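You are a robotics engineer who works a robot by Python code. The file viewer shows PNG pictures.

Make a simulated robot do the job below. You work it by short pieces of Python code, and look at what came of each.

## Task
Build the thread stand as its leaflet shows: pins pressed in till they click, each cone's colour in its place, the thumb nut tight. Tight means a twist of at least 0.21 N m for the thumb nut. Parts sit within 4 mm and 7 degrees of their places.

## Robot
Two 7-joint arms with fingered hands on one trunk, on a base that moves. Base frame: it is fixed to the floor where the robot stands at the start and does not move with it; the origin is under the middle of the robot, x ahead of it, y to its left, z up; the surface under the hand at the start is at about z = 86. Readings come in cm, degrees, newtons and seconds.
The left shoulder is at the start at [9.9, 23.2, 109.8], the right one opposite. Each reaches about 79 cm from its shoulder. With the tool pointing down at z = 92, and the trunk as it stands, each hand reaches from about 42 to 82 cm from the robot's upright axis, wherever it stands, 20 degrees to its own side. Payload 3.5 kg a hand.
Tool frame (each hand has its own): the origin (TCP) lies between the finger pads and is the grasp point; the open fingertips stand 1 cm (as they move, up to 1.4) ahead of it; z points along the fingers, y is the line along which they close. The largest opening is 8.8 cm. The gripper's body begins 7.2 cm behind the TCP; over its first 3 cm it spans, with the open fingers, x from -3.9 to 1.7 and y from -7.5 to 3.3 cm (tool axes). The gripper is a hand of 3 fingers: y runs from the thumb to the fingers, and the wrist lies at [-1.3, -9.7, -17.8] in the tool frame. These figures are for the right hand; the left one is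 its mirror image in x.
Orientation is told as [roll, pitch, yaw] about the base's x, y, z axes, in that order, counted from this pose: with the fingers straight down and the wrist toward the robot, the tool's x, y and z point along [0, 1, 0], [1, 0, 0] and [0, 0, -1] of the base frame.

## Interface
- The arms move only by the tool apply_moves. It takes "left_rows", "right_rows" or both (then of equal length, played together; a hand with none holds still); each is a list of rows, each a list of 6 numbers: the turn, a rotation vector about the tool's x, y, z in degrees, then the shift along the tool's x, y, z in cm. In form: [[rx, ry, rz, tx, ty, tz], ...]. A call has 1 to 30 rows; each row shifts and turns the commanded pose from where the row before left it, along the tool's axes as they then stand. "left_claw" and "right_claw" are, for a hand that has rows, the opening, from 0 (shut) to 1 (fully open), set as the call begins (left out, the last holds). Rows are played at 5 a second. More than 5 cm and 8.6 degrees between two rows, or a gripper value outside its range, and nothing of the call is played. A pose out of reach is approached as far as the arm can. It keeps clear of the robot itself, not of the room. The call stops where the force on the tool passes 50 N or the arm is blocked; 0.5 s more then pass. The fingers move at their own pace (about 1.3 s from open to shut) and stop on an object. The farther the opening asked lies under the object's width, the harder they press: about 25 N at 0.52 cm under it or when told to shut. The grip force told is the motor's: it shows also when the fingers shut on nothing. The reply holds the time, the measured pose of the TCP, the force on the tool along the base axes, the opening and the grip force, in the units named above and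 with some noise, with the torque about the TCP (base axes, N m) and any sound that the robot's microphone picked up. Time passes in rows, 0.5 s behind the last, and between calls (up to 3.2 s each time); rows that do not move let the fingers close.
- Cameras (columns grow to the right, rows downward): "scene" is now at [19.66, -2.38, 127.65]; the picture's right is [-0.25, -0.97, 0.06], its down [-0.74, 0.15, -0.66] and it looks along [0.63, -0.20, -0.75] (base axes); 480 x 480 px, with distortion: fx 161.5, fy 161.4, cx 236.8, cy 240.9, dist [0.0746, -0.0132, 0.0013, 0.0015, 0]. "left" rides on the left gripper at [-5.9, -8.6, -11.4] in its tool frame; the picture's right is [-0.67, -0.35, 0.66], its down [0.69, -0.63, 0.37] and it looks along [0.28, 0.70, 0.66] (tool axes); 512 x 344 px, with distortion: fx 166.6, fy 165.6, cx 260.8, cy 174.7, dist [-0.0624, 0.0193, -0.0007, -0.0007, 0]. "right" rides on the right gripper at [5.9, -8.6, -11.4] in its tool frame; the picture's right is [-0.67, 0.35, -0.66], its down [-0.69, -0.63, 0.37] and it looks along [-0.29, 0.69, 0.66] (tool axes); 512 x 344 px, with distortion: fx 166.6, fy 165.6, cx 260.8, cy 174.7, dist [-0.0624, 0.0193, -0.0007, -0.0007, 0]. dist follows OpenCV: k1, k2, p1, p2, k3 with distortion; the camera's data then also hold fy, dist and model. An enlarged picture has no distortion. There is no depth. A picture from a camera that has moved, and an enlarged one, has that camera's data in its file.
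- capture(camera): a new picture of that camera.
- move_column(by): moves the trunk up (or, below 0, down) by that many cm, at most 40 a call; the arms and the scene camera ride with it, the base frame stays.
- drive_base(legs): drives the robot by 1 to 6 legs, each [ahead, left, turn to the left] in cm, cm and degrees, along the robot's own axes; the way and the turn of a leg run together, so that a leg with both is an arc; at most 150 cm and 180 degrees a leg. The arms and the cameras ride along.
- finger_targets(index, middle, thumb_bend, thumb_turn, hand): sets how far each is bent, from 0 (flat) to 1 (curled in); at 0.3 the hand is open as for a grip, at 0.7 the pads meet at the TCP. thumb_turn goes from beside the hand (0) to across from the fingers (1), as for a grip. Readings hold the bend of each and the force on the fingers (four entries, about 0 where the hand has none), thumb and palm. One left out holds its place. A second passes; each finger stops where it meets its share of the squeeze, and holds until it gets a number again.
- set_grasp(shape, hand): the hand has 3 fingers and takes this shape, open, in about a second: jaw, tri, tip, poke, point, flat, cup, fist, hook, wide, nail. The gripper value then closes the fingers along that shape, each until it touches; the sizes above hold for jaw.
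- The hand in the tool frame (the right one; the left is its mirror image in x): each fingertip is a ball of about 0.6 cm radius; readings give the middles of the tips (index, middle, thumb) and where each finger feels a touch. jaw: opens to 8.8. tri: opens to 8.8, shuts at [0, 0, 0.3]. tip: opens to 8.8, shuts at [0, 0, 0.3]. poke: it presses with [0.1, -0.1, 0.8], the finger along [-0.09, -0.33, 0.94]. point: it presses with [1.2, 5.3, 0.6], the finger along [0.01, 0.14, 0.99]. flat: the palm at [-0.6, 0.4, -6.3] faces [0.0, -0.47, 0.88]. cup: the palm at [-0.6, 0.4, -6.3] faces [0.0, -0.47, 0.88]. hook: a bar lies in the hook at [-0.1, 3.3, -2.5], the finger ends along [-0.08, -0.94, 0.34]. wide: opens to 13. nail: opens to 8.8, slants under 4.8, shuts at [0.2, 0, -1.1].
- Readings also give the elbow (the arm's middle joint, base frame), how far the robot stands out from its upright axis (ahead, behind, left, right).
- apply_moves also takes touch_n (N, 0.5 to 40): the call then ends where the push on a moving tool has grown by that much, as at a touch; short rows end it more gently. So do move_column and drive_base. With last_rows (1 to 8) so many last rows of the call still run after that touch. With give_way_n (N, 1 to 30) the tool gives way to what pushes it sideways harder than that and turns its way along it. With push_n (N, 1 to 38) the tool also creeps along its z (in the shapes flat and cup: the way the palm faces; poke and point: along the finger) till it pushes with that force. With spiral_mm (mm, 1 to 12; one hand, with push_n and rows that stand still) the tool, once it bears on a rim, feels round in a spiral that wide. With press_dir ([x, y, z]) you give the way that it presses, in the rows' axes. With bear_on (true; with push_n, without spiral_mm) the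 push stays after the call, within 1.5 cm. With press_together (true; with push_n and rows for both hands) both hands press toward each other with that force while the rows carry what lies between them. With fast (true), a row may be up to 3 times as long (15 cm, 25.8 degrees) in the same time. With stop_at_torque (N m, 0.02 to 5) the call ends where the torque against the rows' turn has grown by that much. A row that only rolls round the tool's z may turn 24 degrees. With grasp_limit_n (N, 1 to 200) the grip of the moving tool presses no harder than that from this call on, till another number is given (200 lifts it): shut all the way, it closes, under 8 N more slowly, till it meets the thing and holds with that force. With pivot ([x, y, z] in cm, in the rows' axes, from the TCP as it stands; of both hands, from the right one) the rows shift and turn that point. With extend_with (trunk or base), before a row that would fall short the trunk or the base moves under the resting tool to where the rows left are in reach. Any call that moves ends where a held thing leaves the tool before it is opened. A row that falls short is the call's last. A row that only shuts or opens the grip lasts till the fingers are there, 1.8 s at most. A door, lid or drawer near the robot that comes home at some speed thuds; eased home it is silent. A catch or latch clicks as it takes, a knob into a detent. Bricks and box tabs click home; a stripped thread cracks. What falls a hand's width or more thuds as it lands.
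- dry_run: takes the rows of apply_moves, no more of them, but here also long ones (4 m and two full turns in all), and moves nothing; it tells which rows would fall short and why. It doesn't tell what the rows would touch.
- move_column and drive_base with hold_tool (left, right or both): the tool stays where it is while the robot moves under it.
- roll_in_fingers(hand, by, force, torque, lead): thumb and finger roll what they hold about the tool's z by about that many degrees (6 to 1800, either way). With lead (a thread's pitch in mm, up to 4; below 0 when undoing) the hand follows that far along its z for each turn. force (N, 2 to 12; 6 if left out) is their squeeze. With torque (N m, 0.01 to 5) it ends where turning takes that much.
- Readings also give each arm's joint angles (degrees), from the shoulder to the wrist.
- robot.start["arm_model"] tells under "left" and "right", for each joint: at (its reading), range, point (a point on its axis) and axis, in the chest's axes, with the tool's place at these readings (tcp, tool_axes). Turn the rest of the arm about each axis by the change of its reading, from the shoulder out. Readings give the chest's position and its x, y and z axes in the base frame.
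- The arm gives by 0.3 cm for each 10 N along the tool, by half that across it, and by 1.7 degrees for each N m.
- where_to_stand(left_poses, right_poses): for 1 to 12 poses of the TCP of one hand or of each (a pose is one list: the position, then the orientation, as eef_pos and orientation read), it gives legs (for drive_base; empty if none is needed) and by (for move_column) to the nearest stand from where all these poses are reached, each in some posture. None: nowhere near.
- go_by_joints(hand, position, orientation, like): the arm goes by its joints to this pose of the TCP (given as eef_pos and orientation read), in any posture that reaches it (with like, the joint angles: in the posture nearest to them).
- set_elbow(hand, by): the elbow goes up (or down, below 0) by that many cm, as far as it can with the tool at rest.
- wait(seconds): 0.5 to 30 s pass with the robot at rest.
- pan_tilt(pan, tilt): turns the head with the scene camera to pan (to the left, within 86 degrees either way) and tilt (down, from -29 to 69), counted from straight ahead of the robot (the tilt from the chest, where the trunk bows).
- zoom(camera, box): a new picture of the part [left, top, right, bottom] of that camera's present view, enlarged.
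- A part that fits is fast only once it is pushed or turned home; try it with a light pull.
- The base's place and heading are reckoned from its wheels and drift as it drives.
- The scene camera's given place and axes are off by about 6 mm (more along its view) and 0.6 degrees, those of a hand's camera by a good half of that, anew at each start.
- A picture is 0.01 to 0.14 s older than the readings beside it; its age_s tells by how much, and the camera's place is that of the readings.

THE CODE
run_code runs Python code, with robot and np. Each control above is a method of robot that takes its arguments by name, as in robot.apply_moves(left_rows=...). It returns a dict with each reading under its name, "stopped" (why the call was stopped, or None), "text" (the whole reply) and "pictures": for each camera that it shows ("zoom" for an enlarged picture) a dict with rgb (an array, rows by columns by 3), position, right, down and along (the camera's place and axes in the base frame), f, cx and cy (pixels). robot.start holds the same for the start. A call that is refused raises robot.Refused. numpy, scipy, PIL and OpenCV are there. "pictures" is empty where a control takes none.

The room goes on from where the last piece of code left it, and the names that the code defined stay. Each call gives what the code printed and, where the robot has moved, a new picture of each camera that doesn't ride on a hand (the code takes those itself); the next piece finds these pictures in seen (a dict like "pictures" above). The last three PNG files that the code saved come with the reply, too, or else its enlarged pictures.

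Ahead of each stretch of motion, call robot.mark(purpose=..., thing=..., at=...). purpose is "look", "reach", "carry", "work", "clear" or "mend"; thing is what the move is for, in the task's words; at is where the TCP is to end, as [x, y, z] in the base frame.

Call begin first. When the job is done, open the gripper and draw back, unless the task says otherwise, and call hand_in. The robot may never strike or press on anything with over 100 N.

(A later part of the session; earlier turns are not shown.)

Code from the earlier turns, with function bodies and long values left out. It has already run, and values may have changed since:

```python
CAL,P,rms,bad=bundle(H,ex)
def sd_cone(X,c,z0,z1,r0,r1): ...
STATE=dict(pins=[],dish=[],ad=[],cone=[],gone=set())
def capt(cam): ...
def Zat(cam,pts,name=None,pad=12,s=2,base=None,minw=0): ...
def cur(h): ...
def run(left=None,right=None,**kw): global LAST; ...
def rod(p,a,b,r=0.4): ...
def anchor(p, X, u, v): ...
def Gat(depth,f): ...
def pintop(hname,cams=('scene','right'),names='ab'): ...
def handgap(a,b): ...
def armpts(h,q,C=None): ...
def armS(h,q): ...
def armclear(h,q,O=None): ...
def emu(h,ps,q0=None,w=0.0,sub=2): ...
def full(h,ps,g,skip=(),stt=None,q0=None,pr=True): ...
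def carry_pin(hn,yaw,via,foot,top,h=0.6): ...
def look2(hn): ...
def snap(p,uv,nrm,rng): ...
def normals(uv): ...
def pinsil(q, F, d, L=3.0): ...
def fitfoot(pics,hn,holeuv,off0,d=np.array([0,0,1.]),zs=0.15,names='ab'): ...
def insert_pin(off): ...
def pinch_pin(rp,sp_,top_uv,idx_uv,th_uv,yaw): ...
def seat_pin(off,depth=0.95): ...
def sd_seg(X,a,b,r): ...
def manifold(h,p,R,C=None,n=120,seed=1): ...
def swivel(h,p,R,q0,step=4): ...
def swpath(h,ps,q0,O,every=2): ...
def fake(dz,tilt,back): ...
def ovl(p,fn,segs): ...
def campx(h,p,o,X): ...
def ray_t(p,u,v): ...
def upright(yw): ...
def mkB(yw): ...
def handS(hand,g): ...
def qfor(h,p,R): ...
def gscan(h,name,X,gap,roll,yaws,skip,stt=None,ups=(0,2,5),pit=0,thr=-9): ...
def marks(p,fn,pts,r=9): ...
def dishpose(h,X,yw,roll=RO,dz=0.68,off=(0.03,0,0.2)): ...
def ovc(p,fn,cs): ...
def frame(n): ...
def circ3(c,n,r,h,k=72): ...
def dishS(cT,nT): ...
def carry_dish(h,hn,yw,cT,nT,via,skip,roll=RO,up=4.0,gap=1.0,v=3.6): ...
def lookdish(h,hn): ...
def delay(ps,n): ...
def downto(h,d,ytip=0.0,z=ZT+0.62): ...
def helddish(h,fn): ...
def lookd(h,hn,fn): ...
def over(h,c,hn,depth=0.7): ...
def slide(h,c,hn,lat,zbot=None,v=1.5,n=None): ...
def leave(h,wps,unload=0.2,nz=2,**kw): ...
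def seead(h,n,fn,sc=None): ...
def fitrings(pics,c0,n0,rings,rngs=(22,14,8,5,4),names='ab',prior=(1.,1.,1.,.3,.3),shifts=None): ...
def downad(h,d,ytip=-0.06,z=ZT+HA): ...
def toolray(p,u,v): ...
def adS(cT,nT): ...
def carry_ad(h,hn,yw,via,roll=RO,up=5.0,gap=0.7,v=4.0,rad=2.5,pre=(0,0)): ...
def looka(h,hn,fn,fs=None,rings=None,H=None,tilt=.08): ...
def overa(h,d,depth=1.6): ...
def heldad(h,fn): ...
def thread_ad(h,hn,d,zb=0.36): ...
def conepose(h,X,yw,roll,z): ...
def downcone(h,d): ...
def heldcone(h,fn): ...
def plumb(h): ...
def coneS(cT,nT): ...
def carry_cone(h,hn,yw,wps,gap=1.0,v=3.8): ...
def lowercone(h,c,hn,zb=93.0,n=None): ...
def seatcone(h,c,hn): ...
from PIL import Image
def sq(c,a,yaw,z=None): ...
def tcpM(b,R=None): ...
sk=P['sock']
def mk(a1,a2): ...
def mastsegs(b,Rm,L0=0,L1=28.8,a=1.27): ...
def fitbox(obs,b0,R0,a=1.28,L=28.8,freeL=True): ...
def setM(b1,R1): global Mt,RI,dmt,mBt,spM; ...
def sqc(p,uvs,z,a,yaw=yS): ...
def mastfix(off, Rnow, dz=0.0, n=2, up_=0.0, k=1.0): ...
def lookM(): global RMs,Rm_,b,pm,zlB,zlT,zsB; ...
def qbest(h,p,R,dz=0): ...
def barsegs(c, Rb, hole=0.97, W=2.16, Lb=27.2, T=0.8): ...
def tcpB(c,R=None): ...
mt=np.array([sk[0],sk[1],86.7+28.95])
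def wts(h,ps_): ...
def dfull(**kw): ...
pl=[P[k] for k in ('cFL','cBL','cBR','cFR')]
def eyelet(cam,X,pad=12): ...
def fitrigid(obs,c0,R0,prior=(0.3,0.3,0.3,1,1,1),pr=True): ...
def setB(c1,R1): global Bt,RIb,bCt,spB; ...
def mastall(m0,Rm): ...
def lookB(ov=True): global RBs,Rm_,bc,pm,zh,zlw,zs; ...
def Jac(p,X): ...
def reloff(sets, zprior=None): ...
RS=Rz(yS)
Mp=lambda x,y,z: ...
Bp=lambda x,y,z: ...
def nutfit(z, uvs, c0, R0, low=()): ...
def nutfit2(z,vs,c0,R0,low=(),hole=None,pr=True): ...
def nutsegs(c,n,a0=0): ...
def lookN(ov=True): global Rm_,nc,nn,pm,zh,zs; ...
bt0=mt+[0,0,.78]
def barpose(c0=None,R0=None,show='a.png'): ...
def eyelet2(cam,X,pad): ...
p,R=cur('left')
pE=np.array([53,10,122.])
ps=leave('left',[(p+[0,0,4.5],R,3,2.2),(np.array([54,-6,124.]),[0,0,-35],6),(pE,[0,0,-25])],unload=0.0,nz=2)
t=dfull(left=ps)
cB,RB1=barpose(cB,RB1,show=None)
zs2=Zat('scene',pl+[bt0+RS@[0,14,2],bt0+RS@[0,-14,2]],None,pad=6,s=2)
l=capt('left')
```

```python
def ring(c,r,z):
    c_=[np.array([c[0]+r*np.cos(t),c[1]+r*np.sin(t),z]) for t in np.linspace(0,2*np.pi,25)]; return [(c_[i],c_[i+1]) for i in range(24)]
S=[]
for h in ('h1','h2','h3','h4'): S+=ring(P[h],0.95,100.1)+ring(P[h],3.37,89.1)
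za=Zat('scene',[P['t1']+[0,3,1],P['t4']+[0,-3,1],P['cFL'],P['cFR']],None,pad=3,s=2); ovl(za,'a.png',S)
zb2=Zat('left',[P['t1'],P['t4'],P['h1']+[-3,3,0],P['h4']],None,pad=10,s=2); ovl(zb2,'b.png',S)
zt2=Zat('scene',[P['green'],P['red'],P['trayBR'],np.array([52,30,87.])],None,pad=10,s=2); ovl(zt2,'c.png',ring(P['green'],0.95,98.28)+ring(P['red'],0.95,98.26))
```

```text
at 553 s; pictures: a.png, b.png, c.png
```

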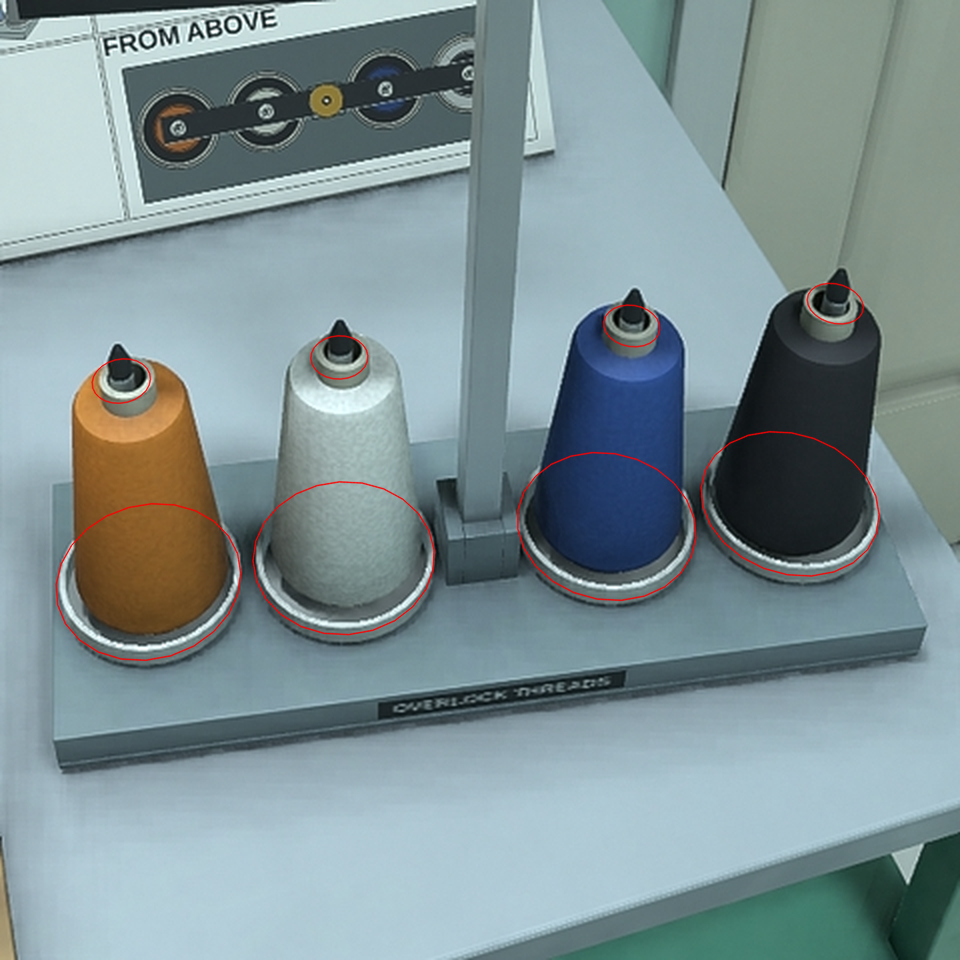

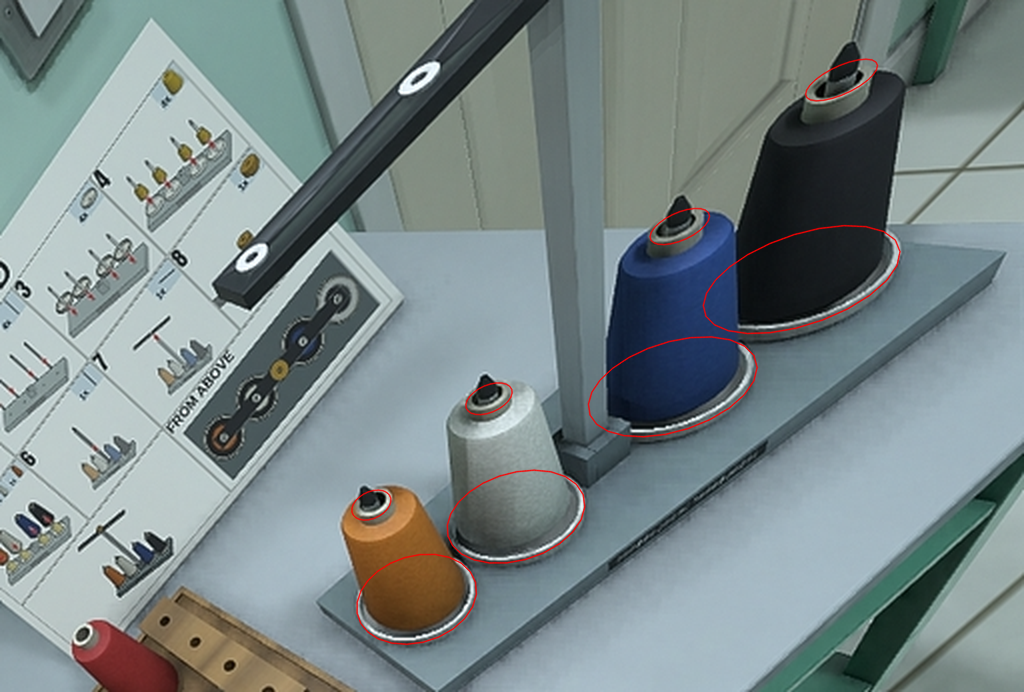

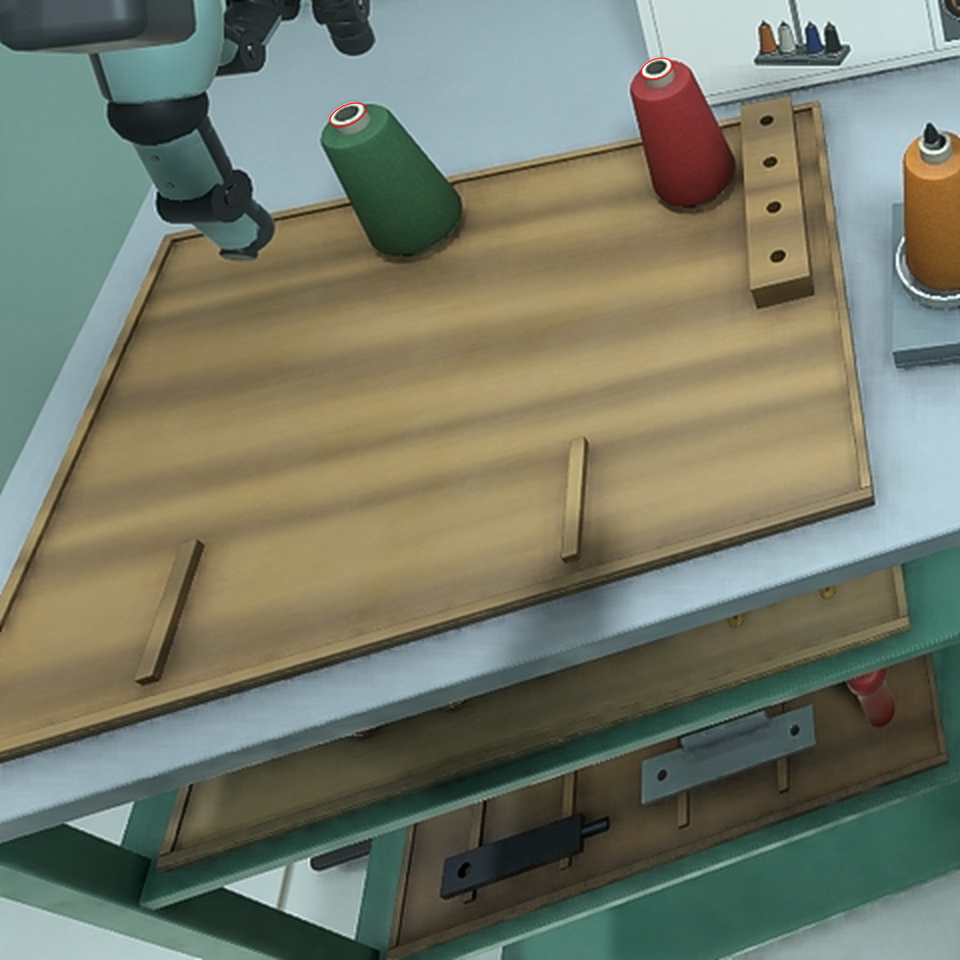

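Request:
hand_in()

```text
Handed in.
```

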